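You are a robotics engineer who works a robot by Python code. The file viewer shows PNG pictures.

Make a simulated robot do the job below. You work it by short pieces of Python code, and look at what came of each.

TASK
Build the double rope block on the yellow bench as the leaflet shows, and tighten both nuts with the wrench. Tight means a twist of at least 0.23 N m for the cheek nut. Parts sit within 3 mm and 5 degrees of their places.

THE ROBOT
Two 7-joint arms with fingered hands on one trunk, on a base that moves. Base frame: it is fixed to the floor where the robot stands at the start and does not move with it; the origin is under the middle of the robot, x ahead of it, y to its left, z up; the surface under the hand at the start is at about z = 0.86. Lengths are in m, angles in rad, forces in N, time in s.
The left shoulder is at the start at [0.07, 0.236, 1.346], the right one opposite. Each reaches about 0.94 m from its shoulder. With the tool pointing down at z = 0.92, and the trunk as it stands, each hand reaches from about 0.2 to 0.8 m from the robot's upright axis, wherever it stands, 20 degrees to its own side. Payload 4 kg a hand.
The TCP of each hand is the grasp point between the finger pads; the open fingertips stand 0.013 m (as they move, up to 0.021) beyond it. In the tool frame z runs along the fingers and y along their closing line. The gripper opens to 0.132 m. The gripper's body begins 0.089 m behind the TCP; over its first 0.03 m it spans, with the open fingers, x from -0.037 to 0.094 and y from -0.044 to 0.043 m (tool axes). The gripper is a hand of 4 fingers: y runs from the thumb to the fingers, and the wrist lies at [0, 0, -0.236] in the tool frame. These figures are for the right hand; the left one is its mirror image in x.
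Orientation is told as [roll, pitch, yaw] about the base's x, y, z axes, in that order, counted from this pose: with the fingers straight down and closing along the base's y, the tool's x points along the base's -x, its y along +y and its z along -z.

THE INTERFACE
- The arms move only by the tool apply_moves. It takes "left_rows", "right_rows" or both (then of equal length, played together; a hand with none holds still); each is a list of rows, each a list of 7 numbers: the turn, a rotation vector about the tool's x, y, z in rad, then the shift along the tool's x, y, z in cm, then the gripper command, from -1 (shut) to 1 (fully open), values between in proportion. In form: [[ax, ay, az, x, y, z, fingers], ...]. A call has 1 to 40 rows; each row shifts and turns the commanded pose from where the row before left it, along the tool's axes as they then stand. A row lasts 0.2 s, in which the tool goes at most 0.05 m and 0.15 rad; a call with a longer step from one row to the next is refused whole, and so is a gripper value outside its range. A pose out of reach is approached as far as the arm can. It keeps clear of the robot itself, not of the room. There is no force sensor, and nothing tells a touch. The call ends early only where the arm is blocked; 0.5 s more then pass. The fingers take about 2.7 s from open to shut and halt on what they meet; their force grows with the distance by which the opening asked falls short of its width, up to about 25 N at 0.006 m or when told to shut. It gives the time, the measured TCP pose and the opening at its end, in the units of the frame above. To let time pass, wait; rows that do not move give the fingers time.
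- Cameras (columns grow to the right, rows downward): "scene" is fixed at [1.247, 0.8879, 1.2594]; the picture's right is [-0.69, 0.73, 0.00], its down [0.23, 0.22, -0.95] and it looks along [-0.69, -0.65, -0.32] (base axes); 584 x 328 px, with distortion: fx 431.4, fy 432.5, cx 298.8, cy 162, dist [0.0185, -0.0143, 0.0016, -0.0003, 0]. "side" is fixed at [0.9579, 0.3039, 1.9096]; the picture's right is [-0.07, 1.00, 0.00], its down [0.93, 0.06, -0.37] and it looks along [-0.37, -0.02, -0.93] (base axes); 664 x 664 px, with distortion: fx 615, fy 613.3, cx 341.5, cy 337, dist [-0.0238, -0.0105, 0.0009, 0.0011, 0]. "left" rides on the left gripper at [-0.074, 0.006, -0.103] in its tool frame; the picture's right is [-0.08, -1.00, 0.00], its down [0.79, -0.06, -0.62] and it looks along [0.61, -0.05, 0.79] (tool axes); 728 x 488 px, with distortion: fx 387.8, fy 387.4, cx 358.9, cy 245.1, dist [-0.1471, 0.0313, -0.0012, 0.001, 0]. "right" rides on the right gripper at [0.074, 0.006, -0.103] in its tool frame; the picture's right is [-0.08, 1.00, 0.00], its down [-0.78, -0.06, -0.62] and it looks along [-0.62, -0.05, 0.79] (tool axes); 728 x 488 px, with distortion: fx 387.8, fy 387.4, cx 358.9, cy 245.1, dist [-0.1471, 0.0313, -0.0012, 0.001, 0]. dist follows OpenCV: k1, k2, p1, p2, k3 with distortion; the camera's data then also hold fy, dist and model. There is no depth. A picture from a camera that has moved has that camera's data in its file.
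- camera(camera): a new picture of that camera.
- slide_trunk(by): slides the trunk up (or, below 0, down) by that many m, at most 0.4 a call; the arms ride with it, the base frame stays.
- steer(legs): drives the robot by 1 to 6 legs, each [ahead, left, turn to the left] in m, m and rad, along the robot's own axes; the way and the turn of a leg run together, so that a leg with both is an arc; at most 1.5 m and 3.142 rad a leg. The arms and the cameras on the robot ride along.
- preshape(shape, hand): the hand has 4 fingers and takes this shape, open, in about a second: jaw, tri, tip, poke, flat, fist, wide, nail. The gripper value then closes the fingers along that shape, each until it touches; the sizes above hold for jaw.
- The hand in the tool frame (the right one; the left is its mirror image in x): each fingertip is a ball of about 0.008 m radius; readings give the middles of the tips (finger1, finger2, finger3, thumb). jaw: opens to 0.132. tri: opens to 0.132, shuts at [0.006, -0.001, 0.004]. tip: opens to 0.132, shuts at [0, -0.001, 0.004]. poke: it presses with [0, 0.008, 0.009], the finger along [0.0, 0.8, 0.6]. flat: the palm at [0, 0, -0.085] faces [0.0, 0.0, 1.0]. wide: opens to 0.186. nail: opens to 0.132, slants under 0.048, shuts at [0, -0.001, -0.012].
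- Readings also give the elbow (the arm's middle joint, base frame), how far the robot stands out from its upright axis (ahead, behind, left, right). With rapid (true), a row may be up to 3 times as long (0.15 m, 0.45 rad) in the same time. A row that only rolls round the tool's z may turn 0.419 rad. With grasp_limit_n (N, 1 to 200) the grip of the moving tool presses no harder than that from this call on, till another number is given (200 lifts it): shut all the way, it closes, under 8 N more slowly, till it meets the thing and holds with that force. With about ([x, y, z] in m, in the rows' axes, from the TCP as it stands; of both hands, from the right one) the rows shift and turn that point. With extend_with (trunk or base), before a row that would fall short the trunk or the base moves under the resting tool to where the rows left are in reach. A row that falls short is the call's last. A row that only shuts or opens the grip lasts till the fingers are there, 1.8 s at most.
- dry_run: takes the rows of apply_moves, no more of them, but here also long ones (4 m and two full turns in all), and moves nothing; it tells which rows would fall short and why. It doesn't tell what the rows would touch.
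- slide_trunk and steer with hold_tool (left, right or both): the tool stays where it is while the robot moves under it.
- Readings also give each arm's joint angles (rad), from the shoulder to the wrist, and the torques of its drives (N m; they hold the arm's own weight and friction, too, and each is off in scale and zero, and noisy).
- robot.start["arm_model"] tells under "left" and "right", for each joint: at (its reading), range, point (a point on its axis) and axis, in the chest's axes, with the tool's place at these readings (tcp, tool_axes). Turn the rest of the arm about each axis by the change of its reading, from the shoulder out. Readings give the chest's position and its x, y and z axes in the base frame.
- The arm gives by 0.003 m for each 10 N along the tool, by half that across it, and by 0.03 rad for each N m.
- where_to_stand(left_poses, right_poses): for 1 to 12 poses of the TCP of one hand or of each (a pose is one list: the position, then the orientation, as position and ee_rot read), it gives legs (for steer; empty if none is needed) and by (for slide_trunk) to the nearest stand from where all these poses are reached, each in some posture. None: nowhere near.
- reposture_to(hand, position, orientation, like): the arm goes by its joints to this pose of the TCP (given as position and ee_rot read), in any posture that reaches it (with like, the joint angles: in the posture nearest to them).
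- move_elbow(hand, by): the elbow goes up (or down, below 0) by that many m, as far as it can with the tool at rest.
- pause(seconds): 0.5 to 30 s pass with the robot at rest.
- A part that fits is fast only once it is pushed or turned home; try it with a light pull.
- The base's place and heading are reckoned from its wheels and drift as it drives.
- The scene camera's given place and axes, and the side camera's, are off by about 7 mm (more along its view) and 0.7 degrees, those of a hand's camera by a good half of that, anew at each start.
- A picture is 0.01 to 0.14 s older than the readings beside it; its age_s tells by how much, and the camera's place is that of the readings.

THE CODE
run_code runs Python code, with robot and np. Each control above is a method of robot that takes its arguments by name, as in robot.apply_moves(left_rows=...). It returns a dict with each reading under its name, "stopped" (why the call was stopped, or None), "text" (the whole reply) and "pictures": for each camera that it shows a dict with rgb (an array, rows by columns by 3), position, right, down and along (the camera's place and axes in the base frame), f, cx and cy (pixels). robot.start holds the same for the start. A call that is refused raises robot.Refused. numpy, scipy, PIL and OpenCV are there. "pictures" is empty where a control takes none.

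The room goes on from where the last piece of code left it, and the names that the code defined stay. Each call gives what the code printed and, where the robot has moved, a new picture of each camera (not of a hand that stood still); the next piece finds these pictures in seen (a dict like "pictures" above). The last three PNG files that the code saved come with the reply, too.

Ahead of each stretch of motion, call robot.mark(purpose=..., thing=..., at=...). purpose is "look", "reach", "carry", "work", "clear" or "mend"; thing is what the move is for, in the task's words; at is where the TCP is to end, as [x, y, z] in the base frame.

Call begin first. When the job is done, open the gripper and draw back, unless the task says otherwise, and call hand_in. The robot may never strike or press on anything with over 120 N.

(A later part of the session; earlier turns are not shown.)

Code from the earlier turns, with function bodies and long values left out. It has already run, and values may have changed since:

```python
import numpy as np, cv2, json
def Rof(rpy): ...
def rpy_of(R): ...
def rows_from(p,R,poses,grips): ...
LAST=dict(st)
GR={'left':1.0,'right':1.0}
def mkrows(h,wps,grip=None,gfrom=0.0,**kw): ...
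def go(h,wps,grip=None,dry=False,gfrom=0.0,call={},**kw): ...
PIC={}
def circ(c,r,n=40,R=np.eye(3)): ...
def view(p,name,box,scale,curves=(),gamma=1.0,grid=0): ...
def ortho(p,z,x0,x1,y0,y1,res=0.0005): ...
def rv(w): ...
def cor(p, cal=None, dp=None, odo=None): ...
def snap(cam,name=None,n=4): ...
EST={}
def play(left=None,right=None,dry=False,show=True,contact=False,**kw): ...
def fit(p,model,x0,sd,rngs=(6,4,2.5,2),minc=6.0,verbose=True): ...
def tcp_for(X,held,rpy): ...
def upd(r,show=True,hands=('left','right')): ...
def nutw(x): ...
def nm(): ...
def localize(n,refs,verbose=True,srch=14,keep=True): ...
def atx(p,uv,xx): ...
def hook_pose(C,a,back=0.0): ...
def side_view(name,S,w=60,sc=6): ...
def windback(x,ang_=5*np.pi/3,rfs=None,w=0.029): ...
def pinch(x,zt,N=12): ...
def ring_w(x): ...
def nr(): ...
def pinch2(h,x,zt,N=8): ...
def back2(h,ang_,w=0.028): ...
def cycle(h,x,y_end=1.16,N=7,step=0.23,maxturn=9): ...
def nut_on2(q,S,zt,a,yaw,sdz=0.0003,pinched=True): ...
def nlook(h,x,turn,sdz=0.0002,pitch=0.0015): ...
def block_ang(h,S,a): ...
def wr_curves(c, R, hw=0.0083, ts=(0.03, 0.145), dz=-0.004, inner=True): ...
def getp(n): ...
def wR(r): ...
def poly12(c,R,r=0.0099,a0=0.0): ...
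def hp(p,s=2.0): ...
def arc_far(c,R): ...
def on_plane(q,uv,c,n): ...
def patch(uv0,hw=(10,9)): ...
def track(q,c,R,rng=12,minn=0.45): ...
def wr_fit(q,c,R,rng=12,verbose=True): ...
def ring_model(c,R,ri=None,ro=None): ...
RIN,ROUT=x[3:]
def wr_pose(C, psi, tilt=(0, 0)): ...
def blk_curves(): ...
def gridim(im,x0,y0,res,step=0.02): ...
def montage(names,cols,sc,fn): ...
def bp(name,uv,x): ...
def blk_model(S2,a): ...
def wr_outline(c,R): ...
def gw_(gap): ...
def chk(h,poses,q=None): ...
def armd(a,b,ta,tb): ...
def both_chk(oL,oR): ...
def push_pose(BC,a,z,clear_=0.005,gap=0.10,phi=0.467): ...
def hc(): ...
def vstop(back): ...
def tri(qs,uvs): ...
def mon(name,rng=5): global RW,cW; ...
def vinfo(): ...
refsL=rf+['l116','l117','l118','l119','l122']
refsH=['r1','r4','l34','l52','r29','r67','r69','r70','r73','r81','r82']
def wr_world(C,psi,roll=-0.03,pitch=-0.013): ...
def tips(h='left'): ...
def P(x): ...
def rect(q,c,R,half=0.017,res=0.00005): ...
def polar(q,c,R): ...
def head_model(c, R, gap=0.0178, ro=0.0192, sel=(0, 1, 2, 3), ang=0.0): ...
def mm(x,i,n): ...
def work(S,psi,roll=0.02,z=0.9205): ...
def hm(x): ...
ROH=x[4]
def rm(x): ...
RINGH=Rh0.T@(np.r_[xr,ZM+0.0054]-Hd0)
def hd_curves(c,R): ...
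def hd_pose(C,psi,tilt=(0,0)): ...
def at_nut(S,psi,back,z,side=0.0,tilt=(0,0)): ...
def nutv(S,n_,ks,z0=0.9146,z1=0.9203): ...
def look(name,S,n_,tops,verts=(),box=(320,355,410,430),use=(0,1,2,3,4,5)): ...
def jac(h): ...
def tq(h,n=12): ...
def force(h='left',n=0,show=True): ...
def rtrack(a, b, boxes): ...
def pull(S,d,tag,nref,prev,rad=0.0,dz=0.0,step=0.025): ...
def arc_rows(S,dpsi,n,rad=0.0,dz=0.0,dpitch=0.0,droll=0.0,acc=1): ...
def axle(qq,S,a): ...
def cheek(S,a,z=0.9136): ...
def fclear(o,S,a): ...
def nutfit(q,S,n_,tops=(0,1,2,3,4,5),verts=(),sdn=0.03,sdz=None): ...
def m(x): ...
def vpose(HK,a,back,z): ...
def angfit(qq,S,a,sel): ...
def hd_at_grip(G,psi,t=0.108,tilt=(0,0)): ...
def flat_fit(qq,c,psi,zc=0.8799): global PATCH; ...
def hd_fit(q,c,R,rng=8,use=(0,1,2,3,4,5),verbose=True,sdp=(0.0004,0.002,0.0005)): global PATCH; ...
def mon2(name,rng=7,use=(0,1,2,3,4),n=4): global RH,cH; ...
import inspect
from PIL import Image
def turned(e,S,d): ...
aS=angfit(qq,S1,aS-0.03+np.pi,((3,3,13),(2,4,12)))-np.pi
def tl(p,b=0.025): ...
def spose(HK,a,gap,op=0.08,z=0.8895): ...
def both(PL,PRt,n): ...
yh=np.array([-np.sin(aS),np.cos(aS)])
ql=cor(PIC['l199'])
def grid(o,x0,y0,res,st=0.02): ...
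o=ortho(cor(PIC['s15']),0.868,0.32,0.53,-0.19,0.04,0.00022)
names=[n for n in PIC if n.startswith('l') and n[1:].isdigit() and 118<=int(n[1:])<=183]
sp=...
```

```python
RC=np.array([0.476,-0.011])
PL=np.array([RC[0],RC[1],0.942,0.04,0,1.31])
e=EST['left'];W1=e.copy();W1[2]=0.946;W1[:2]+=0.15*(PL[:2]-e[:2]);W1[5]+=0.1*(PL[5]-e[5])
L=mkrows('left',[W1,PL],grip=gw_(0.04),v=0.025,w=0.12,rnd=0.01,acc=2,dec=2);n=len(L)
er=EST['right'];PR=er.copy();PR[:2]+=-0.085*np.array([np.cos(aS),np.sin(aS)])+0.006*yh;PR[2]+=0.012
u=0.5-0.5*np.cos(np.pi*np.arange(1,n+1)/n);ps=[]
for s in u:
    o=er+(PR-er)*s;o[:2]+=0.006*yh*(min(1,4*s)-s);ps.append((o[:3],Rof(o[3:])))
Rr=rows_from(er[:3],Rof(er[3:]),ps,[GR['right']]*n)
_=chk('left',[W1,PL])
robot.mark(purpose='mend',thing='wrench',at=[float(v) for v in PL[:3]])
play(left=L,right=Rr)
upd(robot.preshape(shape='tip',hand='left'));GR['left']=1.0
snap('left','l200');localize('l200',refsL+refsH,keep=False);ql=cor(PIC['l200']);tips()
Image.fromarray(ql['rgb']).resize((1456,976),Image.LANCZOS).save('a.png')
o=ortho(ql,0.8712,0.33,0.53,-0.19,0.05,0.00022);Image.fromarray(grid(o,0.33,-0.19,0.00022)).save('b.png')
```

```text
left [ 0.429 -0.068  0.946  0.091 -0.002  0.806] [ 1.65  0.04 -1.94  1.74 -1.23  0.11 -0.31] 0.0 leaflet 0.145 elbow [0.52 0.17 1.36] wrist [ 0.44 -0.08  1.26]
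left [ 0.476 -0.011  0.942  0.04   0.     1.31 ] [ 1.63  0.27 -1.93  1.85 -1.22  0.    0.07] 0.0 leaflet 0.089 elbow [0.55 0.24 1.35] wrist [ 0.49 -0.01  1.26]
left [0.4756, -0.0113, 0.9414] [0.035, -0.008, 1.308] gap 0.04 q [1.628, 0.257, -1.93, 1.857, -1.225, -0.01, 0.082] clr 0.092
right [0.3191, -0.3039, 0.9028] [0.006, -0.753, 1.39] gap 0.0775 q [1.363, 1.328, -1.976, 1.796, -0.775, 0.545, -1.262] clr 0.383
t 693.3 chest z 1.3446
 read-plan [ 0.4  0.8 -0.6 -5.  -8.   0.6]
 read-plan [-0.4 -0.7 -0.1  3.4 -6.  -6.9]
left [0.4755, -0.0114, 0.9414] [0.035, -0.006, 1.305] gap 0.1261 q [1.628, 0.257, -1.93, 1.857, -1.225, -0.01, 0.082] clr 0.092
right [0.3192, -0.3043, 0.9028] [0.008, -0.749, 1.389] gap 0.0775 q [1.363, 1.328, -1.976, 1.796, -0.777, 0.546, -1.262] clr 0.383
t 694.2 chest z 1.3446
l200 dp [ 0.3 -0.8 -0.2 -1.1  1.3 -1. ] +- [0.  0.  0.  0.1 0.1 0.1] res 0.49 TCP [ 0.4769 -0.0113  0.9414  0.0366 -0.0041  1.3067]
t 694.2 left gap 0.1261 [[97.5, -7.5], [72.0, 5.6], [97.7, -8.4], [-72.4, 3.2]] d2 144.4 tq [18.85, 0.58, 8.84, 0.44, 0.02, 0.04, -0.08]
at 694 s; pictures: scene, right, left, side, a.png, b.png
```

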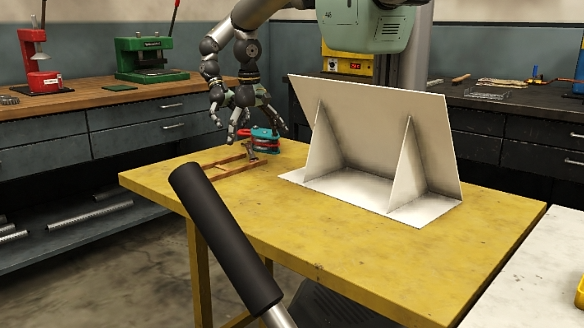

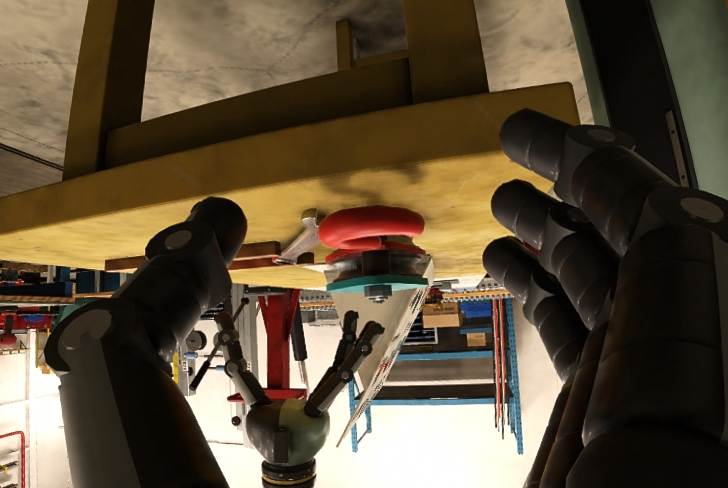

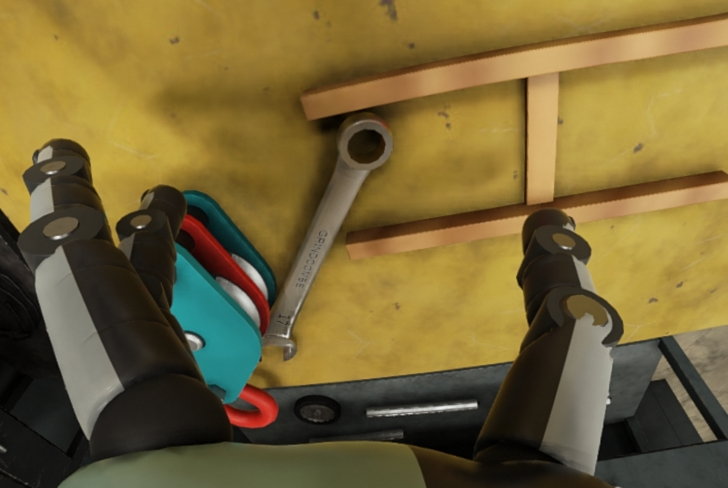

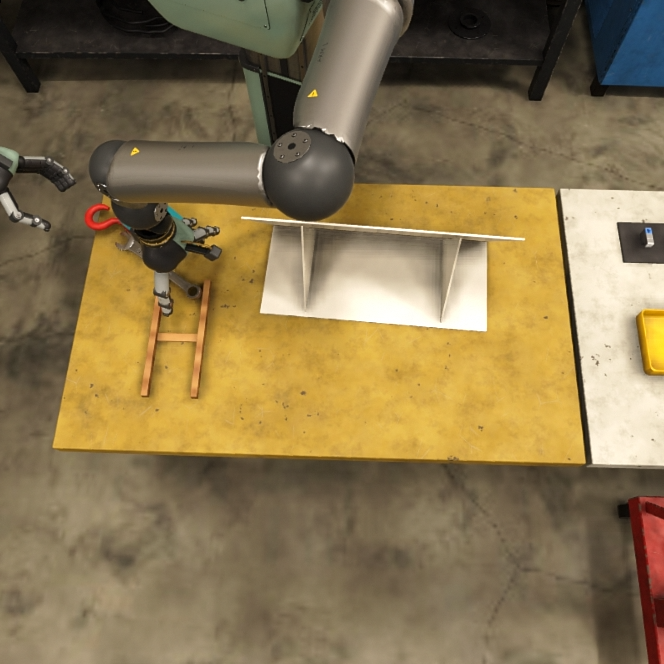

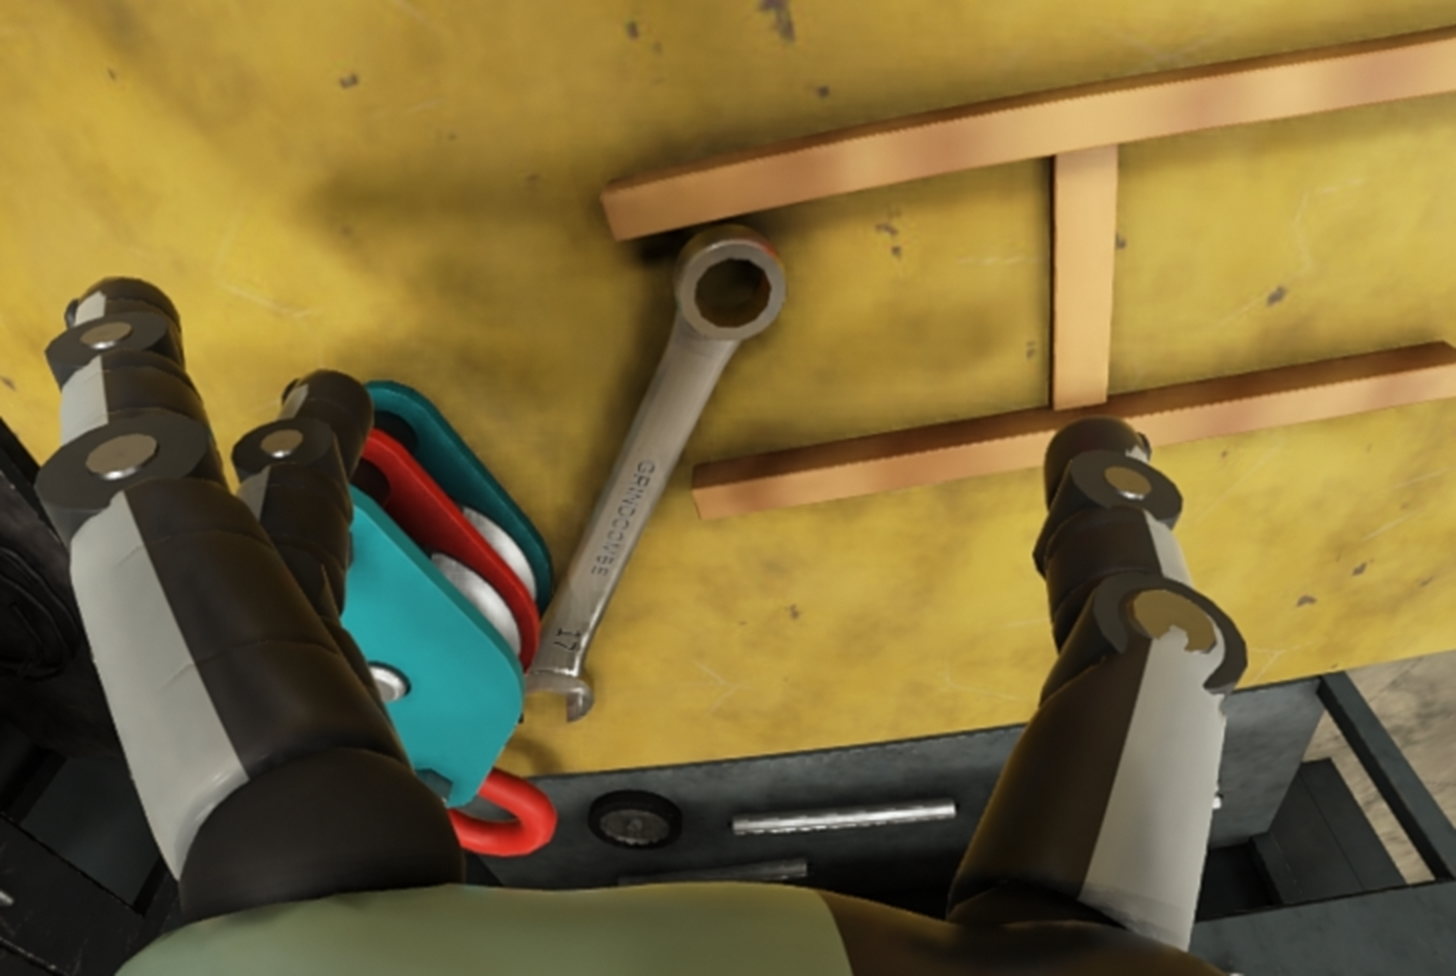

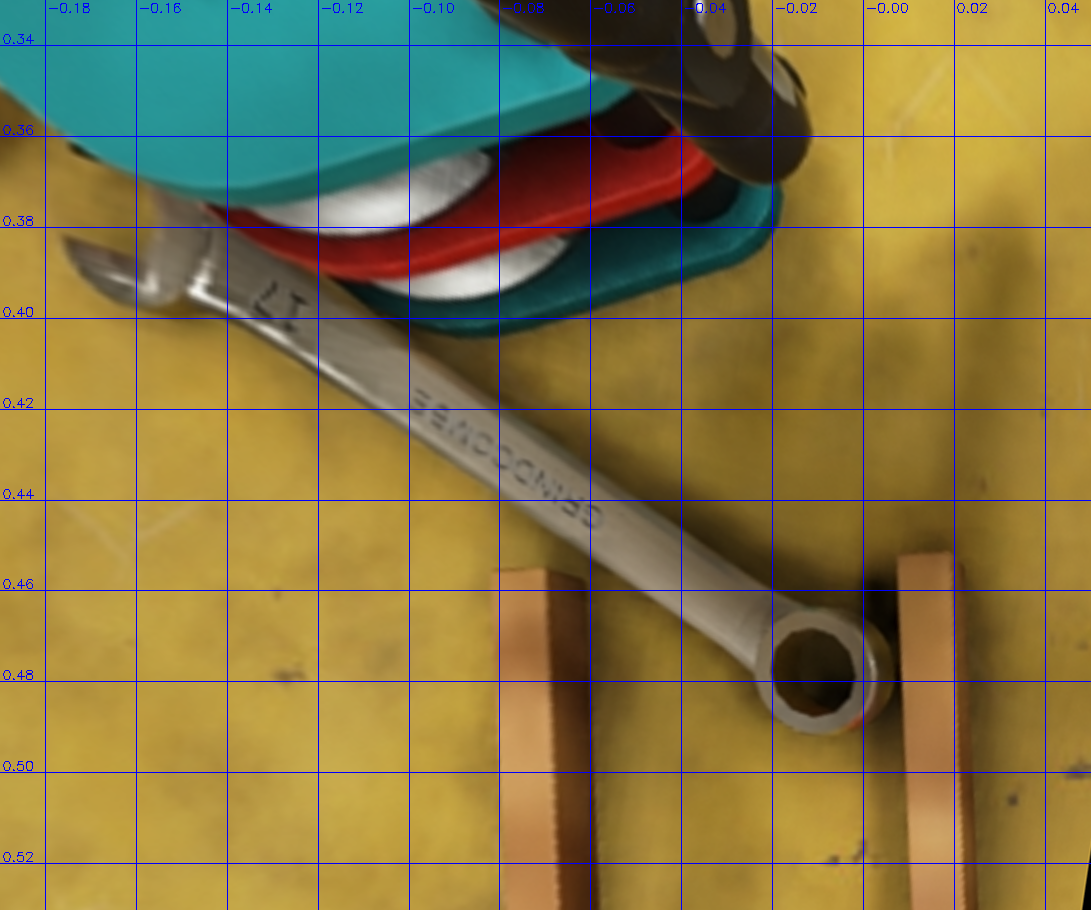

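```python
x=fit(ql,lambda x:[circ([x[0],x[1],0.8712],0.0097,30),circ([x[0],x[1],0.8712],0.0136,40)],[0.4778,-0.0108],[.002,.002],rngs=(2,1.5),minc=3);RC=x[:2].copy()
PG=tcp_for(np.r_[RC,0.8691],np.array([0,-0.001,0.0042]),[0.04,0,1.31]);print(PG.round(4))
PA=PG.copy();PA[2]=0.889
robot.mark(purpose='reach',thing='wrench by its ring',at=[float(v) for v in PG[:3]])
go('left',[PA],grip=gw_(0.035),v=0.007,acc=2,dec=2)
snap('left','l201');localize('l201',refsL+refsH,keep=False);ql=cor(PIC['l201']);tips()
x=fit(ql,lambda x:[circ([x[0],x[1],0.8712],0.0097,30)],RC,[.002,.002],rngs=(4,2,1.5),minc=3);RC=x[:2].copy()
view(ql,'a.png',(0,0,728,488),2,[circ([RC[0],RC[1],0.8712],0.0097,30),circ([RC[0],RC[1],0.8712],0.0136,40)],gamma=0.8)
e=EST['left'];T=np.array(LAST['left_fingertips']);print((e[:3]+T@Rof(e[3:]).T).round(4))
```

```text
fit [ 0.4776 -0.0106] +- [0.0001 0.0001] n 36 res px 0.37
[ 0.4768 -0.0104  0.8733  0.04    0.      1.31  ]
left [0.4752, -0.0123, 0.8891] [0.042, -0.001, 1.313] gap 0.0375 q [1.531, 0.239, -1.986, 1.775, -1.159, -0.084, 0.024] clr 0.078
t 696.7 chest z 1.3446
 read-plan [-0.8 -0.8  0.1  2.  -1.   5.6]
l201 dp [-0.6  0.5 -0.6 -1.4  1.3 -0.7] +- [0.  0.  0.  0.2 0.1 0.1] res 0.46 TCP [ 0.4758 -0.0105  0.8886  0.0429  0.0012  1.3143]
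t 696.7 left gap 0.0375 [[102.9, -11.8], [24.6, 4.3], [102.4, -11.4], [-30.8, 4.5]] d2 55.4 tq [18.83, 0.13, 8.77, 1.05, 0.05, 0.04, -0.04]
fit [ 0.4776 -0.0108] +- [0.0001 0.0001] n 14 res px 0.25
[[ 0.3827  0.038   0.9047]
 [ 0.4519 -0.0039  0.8853]
 [ 0.3716 -0.0065  0.9044]
 [ 0.5054 -0.018   0.8828]]
at 697 s; pictures: scene, left, side, a.png
```

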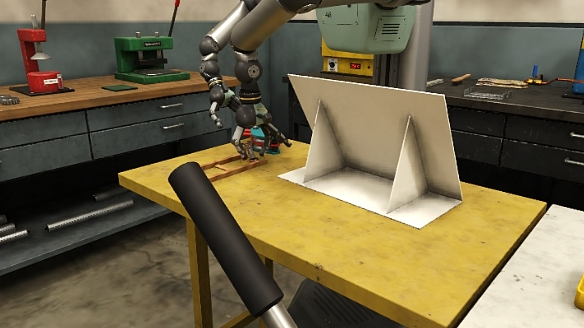

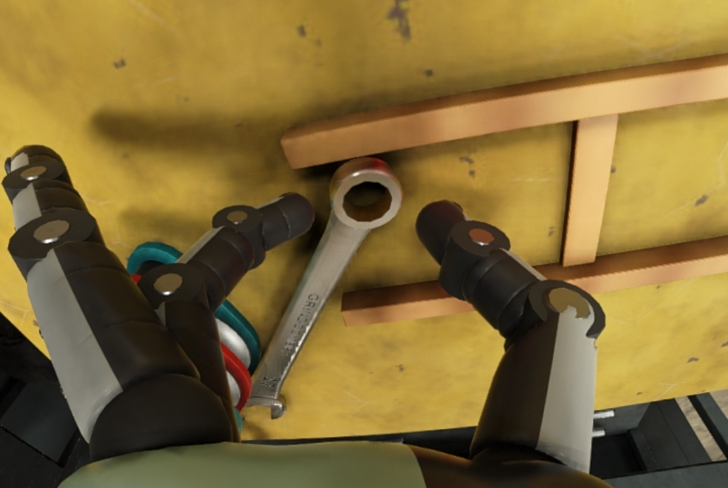

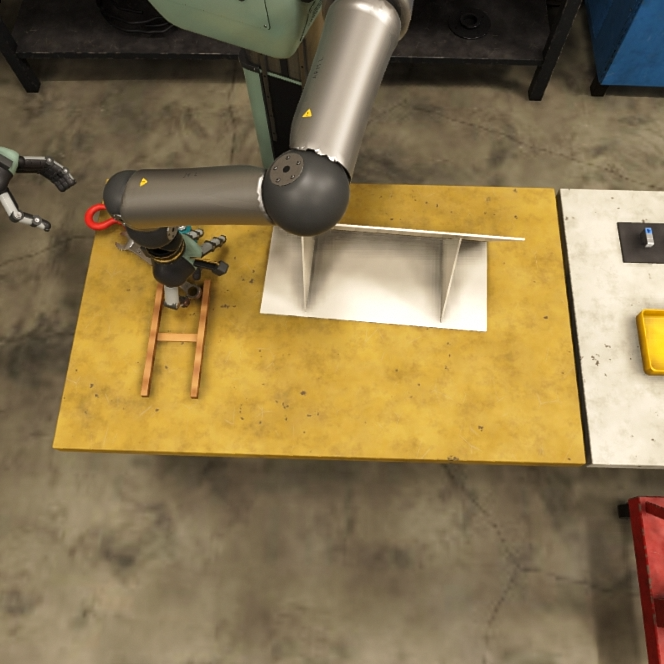

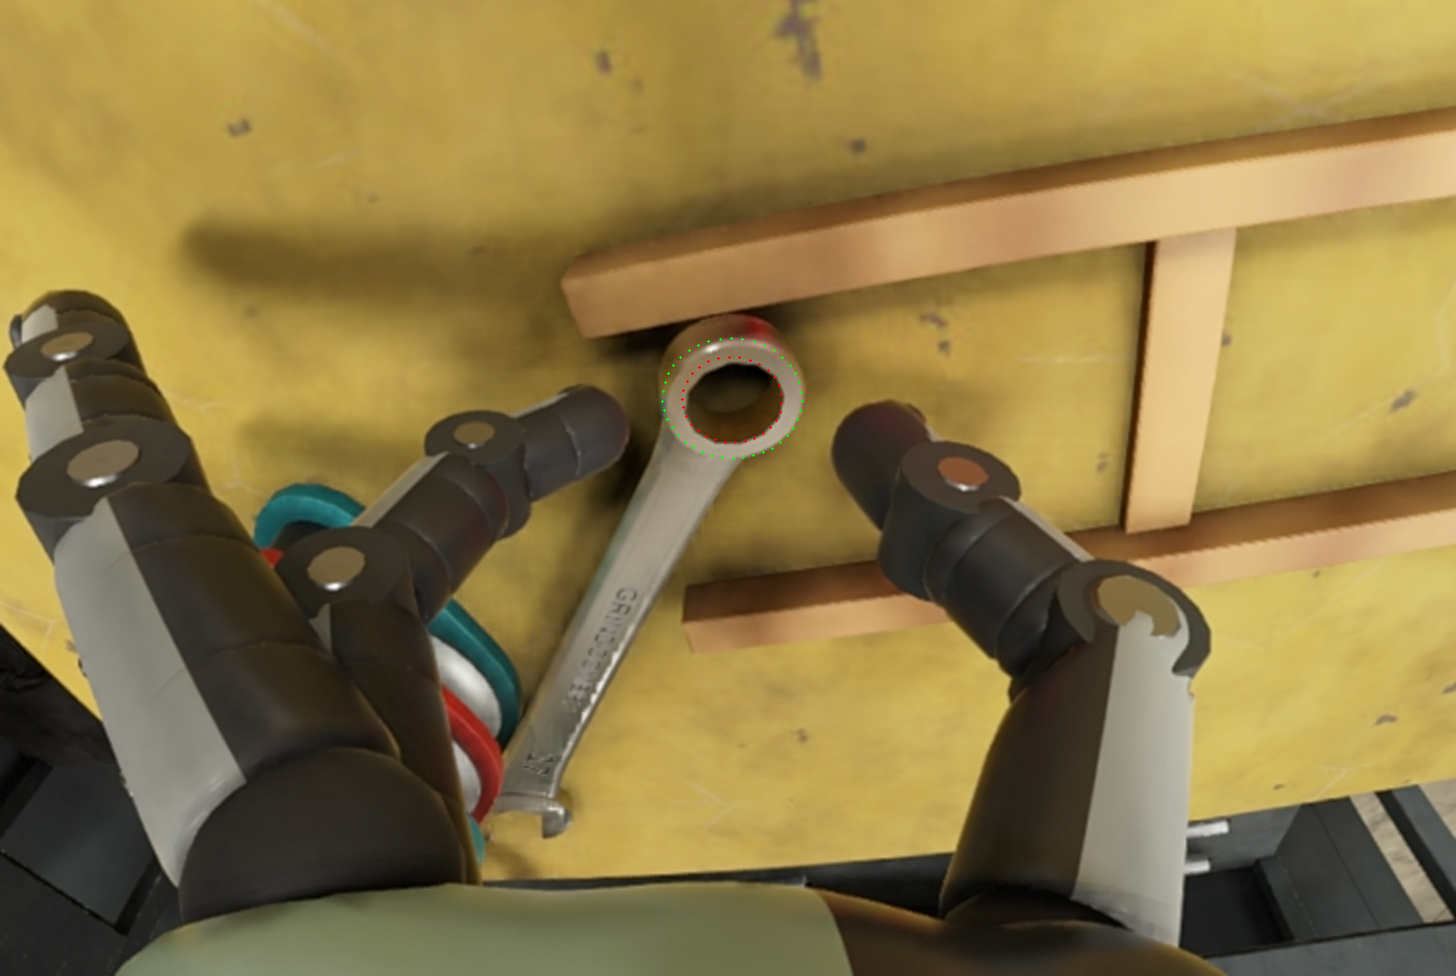

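```python
PG=tcp_for(np.r_[RC,0.8690],np.array([0,-0.001,0.0042]),[0.033,0,1.31]);print(PG.round(4))
go('left',[PG],v=0.006,acc=1,dec=2)
snap('left','l202');localize('l202',refsL+refsH,keep=False);ql=cor(PIC['l202']);tips()
x=fit(ql,lambda x:[circ([x[0],x[1],x[2]],0.0091,30),circ([x[0],x[1],x[2]],0.0134,40)[:]],[*RC,0.8712],[.002,.002,.0003],rngs=(4,2,1.5),minc=3)
view(ql,'a.png',(200,100,560,340),4,[circ(x,0.0091,30),circ(x,0.0134,40)],gamma=0.8)
e=EST['left'];T=np.array(LAST['left_fingertips']);print((e[:3]+T@Rof(e[3:]).T).round(4));print('ring in tool',(Rof(e[3:]).T@(x-e[:3])).round(4))
```

```text
[ 0.4767 -0.0105  0.8732  0.033   0.      1.31  ]
left [0.4766, -0.0113, 0.8751] [0.031, 0.004, 1.303] gap 0.0363 q [1.506, 0.236, -2.004, 1.754, -1.134, -0.112, -0.002] clr 0.067
t 698.2 chest z 1.3447
 read-plan [ 0.7  0.4  1.9 -2.   4.  -4.4]
l202 dp [ 0.   0.3 -1.  -0.2  1.2  1.2] +- [0.  0.  0.  0.2 0.1 0.1] res 0.44 TCP [ 0.4771 -0.01    0.8744  0.0334  0.0045  1.3065]
t 698.2 left gap 0.0363 [[97.7, -8.2], [24.6, 4.3], [100.6, -11.4], [-27.2, 2.6]] d2 51.8 tq [17.62, -0.23, 7.99, 1.55, 0.16, 0.07, -0.04]
fit [ 0.4779 -0.0112  0.8713] +- [0.0001 0.0002 0.0003] n 24 res px 0.37
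[[ 0.3889  0.0367  0.8858]
 [ 0.4533 -0.0032  0.871 ]
 [ 0.3745 -0.0057  0.8893]
 [ 0.5033 -0.0169  0.8709]]
ring in tool [ 0.001  -0.0012  0.0031]
at 698 s; pictures: scene, left, side, a.png
```

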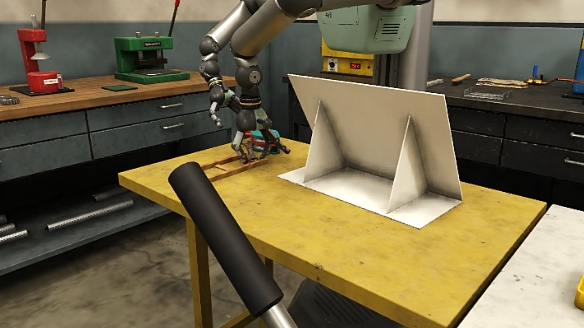

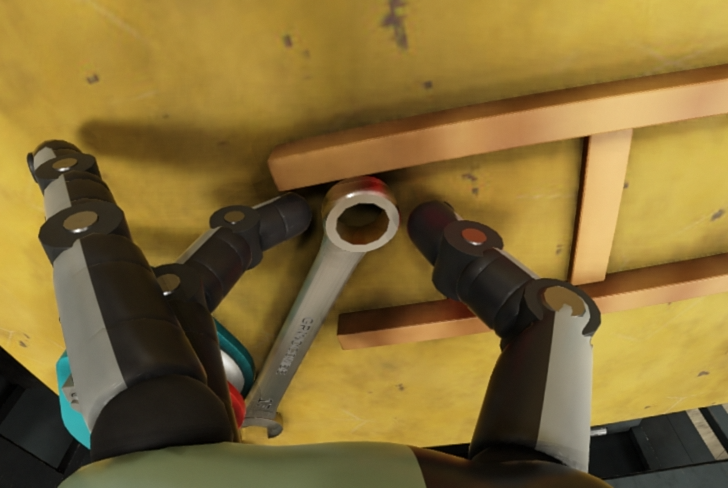

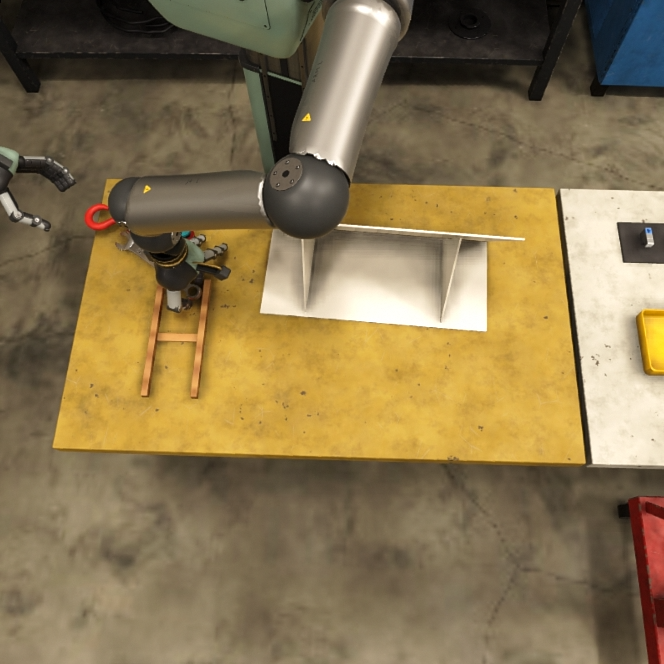

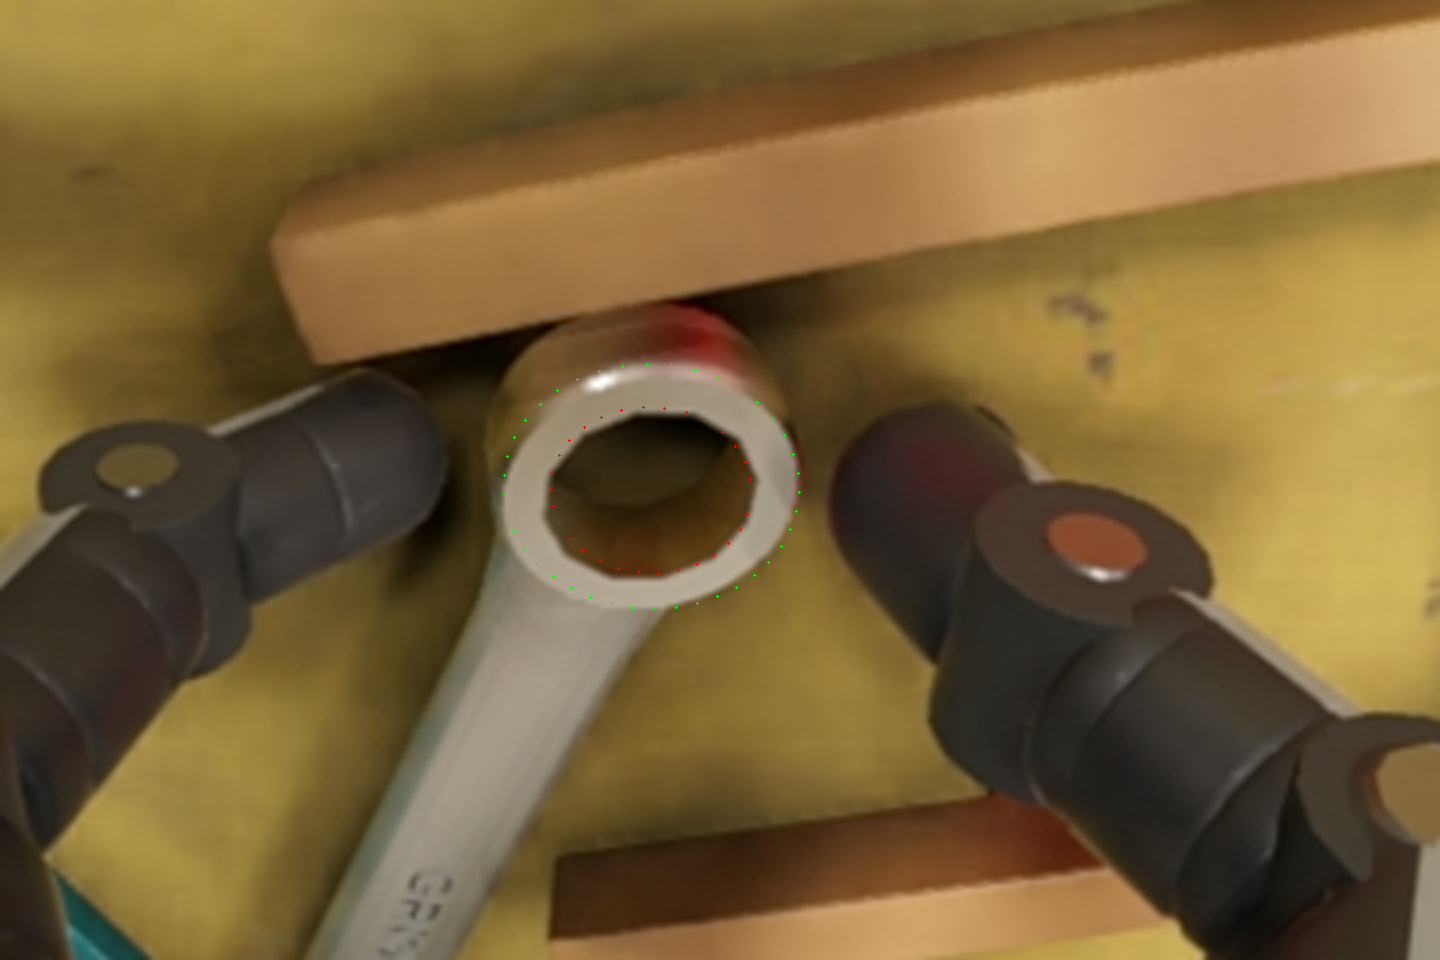

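```python
g=GR['left']
L=[[0,0,0,0.08,0,0.17,g],[0,0,0,0,0,0,g],[0,0,0,0,0,0,gw_(0.018)],[0,0,0,0,0,0,gw_(0.018)],[0,0,0,0,0,0,gw_(0.018)]]
play(left=L,grasp_limit_n=12,contact=True)
snap('left','l203');localize('l203',refsL+refsH,keep=False);ql=cor(PIC['l203']);tips()
x=fit(ql,lambda x:[circ([x[0],x[1],x[2]],0.0091,30)],[*RC,0.8712],[.002,.002,.0003],rngs=(5,2,1.5),minc=3)
view(ql,'a.png',(200,100,560,340),4,[circ(x,0.0091,30),circ(x,0.0134,40)],gamma=0.8)
e=EST['left'];T=np.array(LAST['left_fingertips']);print((e[:3]+T@Rof(e[3:]).T).round(4));rT=Rof(e[3:]).T@(x-e[:3]);print('ring in tool',rT.round(4))
```

```text
left [0.4773, -0.0121, 0.8745] [0.023, 0.002, 1.305] gap 0.0244 q [1.504, 0.23, -2.004, 1.751, -1.134, -0.119, 0.0] clr 0.067
t 700.6 chest z 1.3447
 read-plan [  1.3  -0.2   1.8 -10.4  -2.5   1.1]
l203 dp [ 0.2 -0.5 -0.7 -0.9  2.7 -1.2] +- [0.  0.  0.  0.2 0.1 0.1] res 0.43 TCP [ 0.4783 -0.0117  0.8736  0.0262  0.0039  1.3059]
t 700.6 left gap 0.0244 [[88.8, -1.3], [18.0, 5.0], [84.2, 2.2], [-20.8, 1.7]] d2 39.0 tq [16.43, 0.07, 7.14, 1.96, 0.05, 0.55, 0.0]
fit [ 0.4781 -0.0129  0.8713] +- [0.0001 0.0002 0.0003] n 21 res px 0.41
[[ 0.3986  0.0335  0.8771]
 [ 0.461  -0.0061  0.869 ]
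 [ 0.3909 -0.0119  0.8737]
 [ 0.4982 -0.0175  0.8713]]
ring in tool [ 0.0012 -0.0002  0.0023]
at 701 s; pictures: scene, left, side, a.png
```

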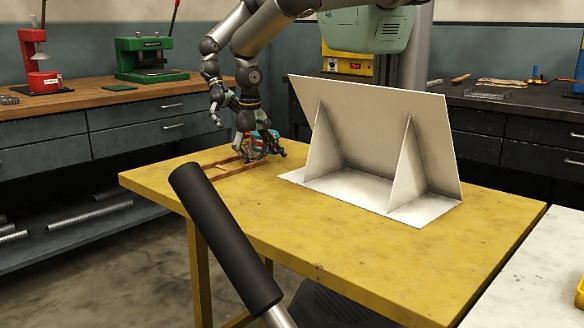

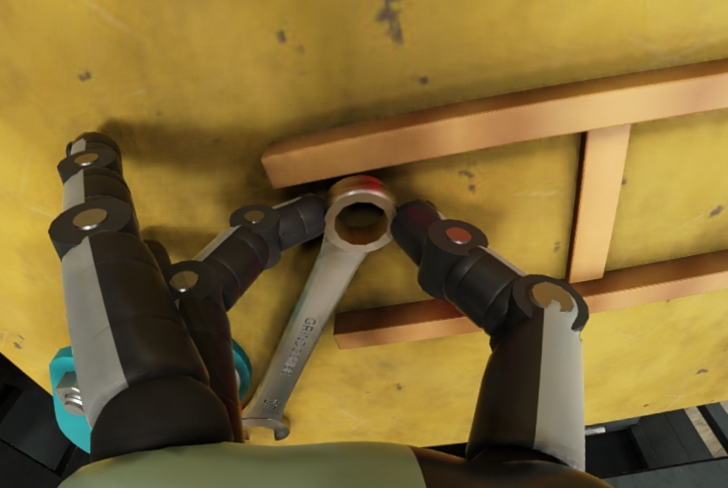

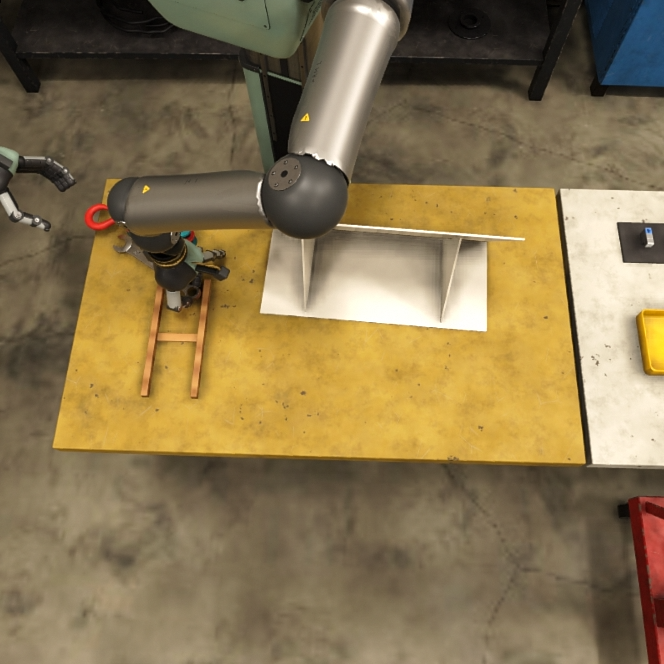

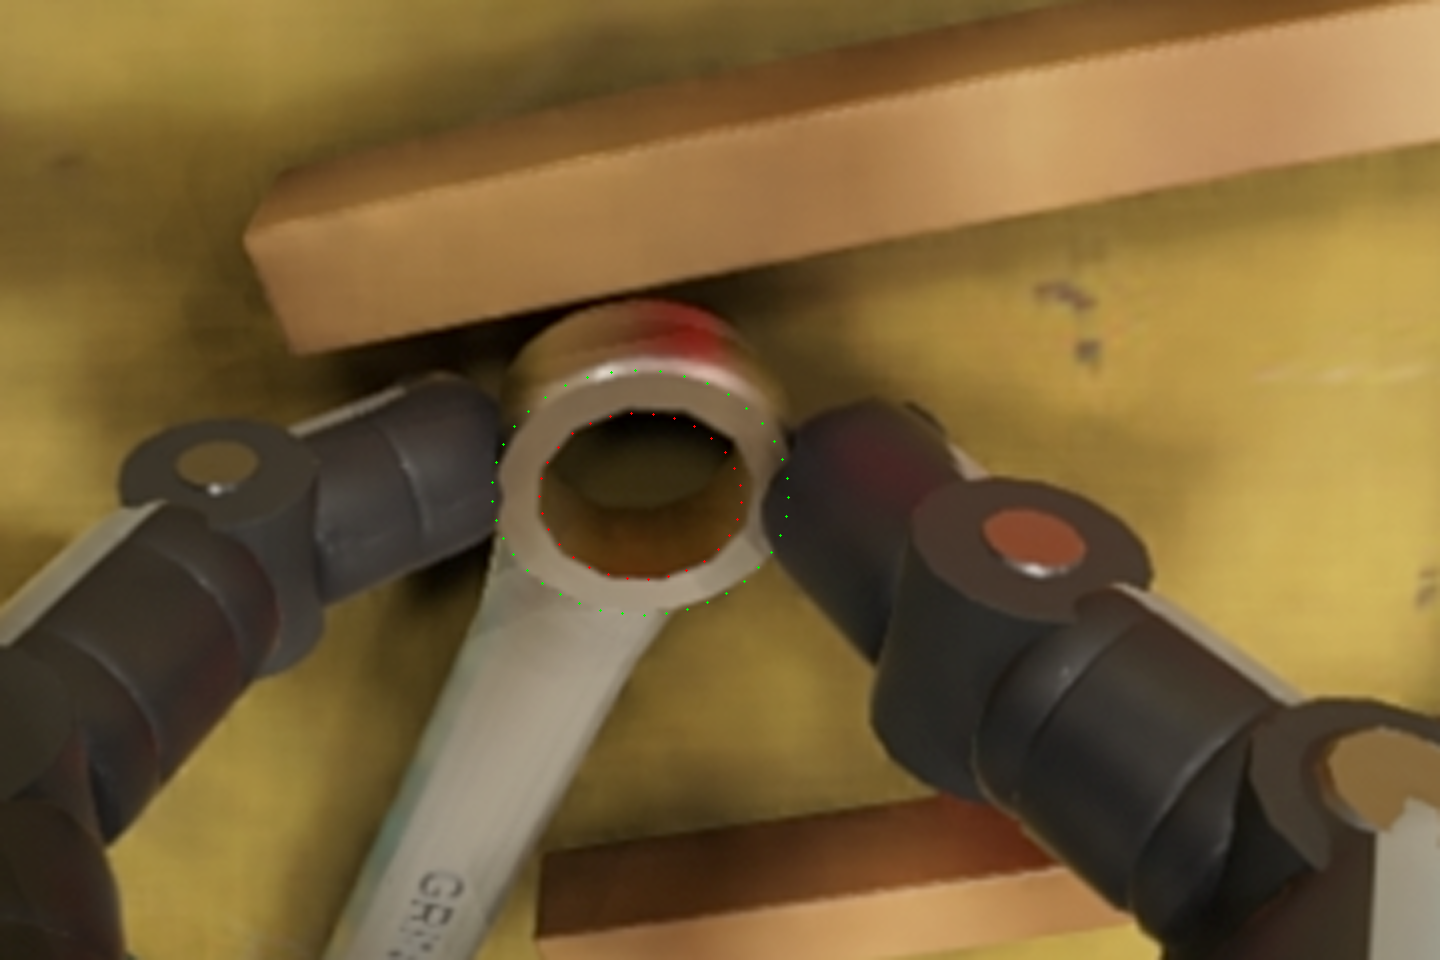

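```python
psiw=0.99;uw=np.array([np.cos(psiw),np.sin(psiw),0]);nw=np.array([-uw[1],uw[0],0])
Rg0=x.copy();Hc=np.r_[Rg0[:2]-0.19*uw[:2],0.8604]
e0=EST['left'].copy();Re0=Rof(e0[3:])
def ringpose(lift,dyaw,shift):
    th=np.arcsin(lift/0.19);Rp=rv(-th*nw)
    p=Hc+Rp@(e0[:3]-Hc);Rr=Rp@Re0;rg=Hc+Rp@(Rg0-Hc)
    Rz=rv([0,0,dyaw]);return rg+Rz@(p-rg)+np.r_[shift,0],Rz@Rr,rg+np.r_[shift,0]
ps=[ringpose(l,0,(0,0))[:2] for l in (0.003,0.008,0.013)]
robot.mark(purpose='mend',thing='wrench onto the rails',at=[0.535,0.06,0.885])
play(left=rows_from(e0[:3],Re0,ps,[GR['left']]*3))
snap('left','l204');localize('l204',refsL+refsH,keep=False);ql=cor(PIC['l204']);tips()
Image.fromarray(np.hstack([view(PIC[n],None,(230,140,470,460),3,gamma=0.8) for n in('l203','l204')])).save('a.png')
```

```text
left [0.4761, -0.0126, 0.8858] [0.007, -0.065, 1.303] gap 0.0234 q [1.529, 0.169, -1.998, 1.747, -1.211, -0.106, 0.065] clr 0.082
t 701.8 chest z 1.3446
 read-plan [-0.6  1.4 -0.8  2.1 -3.8 -0.9]
l204 dp [-1.  -1.  -0.9 -0.8  1.8 -0.1] +- [0.  0.  0.  0.2 0.1 0.1] res 0.43 TCP [ 0.4756 -0.0122  0.885   0.0085 -0.0645  1.3054]
t 701.8 left gap 0.0234 [[82.4, 1.9], [18.0, 5.0], [84.2, 2.2], [-20.3, 2.4]] d2 38.4 tq [19.45, 0.94, 8.42, 0.69, -0.12, 0.09, -0.1]
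at 702 s; pictures: scene, left, side, a.png
```

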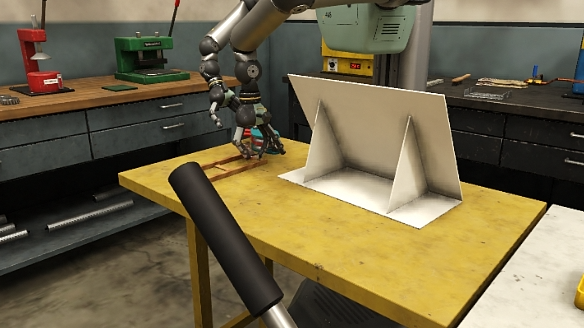

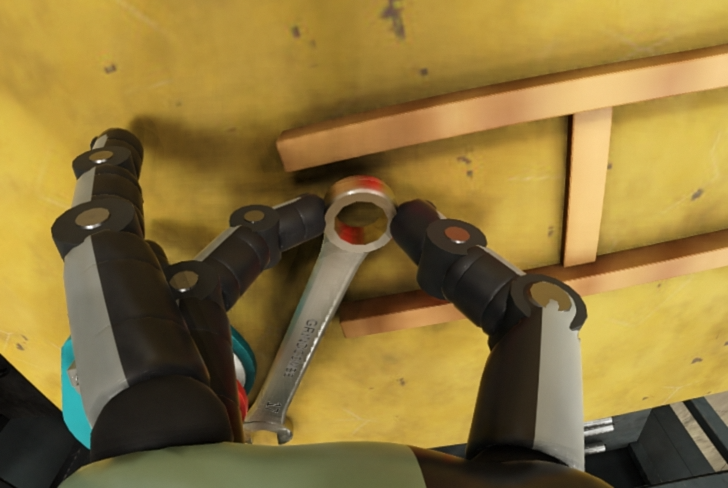

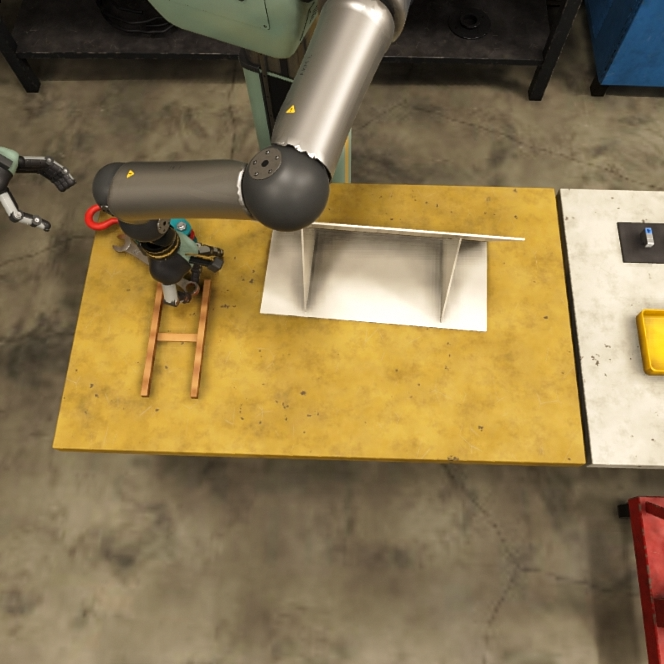

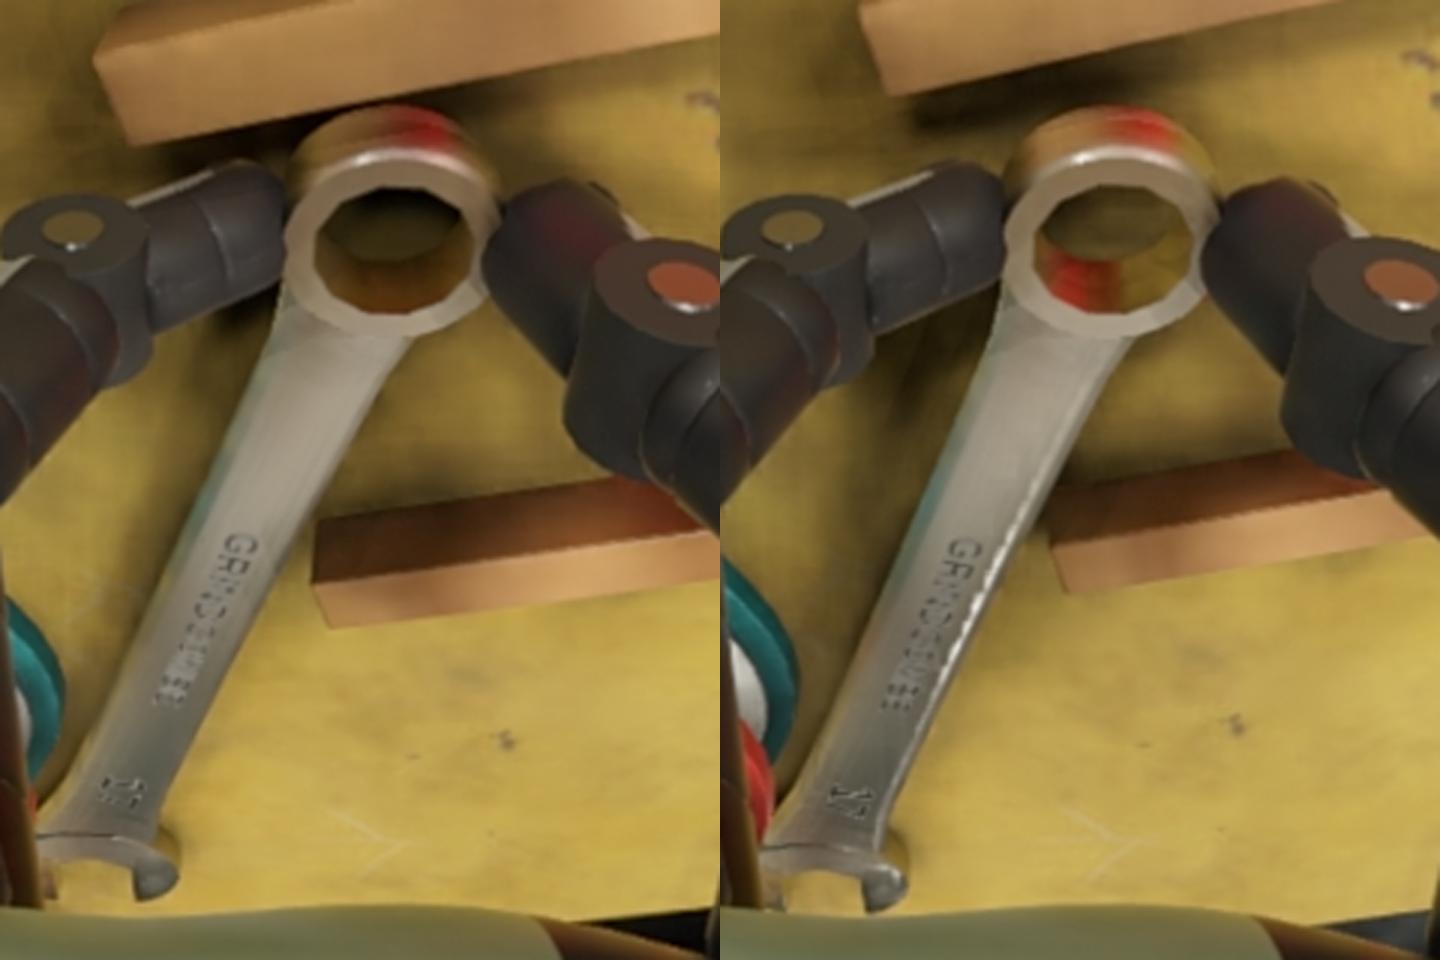

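```python
gA=ringpose(0.055,0,(0,0))[2];shB=np.array([0.529,0.036])-gA[:2];print(gA,shB)
seq=[(0.020,0),(0.031,0.01),(0.043,0.05),(0.052,0.13),(0.055,0.25),(0.055,0.39),(0.055,0.53),(0.055,0.67),(0.055,0.80),(0.055,0.91),(0.055,0.97),(0.055,1.0)]
ps=[ringpose(l,0.33*s,shB*s)[:2] for l,s in seq]
_=chk('left',[np.r_[p,rpy_of(R_)] for p,R_ in ps[3::4]])
e=EST['left'];L=rows_from(e[:3],Rof(e[3:]),ps,[GR['left']]*len(ps))
print(robot.dry_run(left_rows=L)['text'][:60])
play(left=L)
snap('left','l205');localize('l205',refsL+refsH,keep=False);ql=cor(PIC['l205']);tips()
Image.fromarray(ql['rgb']).resize((1456,976),Image.LANCZOS).save('a.png')
o=ortho(ql,0.868,0.40,0.60,-0.19,0.08,0.00025);Image.fromarray(grid(o,0.40,-0.19,0.00025)).save('b.png')
```

```text
[ 0.4719 -0.0223  0.9258] [0.0571 0.0583]
left [ 0.48  -0.013  0.925 -0.062 -0.259  1.36 ] [ 1.61  0.01 -1.99  1.68 -1.41 -0.02  0.22] 0.0 leaflet 0.122 elbow [0.52 0.16 1.35] wrist [ 0.44 -0.09  1.23]
left [ 0.51   0.017  0.928 -0.067 -0.275  1.54 ] [ 1.61  0.1  -2.    1.66 -1.43  0.02  0.28] 0.0 leaflet 0.108 elbow [0.54 0.19 1.35] wrist [ 0.48 -0.07  1.23]
left [ 0.529  0.036  0.928 -0.067 -0.275  1.649] [ 1.61  0.16 -2.    1.64 -1.43  0.03  0.31] 0.0 leaflet 0.101 elbow [0.54 0.21 1.35] wrist [ 0.51 -0.05  1.23]
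every row is in reach
left fingertips at the last pose, as n
left [0.5288, 0.034, 0.9291] [-0.068, -0.278, 1.649] gap 0.0232 q [1.745, 0.084, -2.168, 1.682, -1.257, 0.154, 0.372] clr 0.102
t 704.5 chest z 1.3424
 read-plan [ 0.9 -1.2  0.8 -0.6 -3.1  2.9]
l205 dp [ 0.4  0.7 -0.7 -0.7  0.8 -1.3] +- [0.1 0.  0.  0.2 0.2 0.1] res 0.51 TCP [ 0.5295  0.0358  0.9286 -0.0666 -0.2762  1.6491]
t 704.5 left gap 0.0232 [[82.4, 1.9], [18.0, 5.0], [84.2, 2.2], [-20.3, 2.4]] d2 38.4 tq [19.64, 1.35, 7.3, -1.04, -0.7, 0.11, -0.09]
at 705 s; pictures: scene, left, side, a.png, b.png
```

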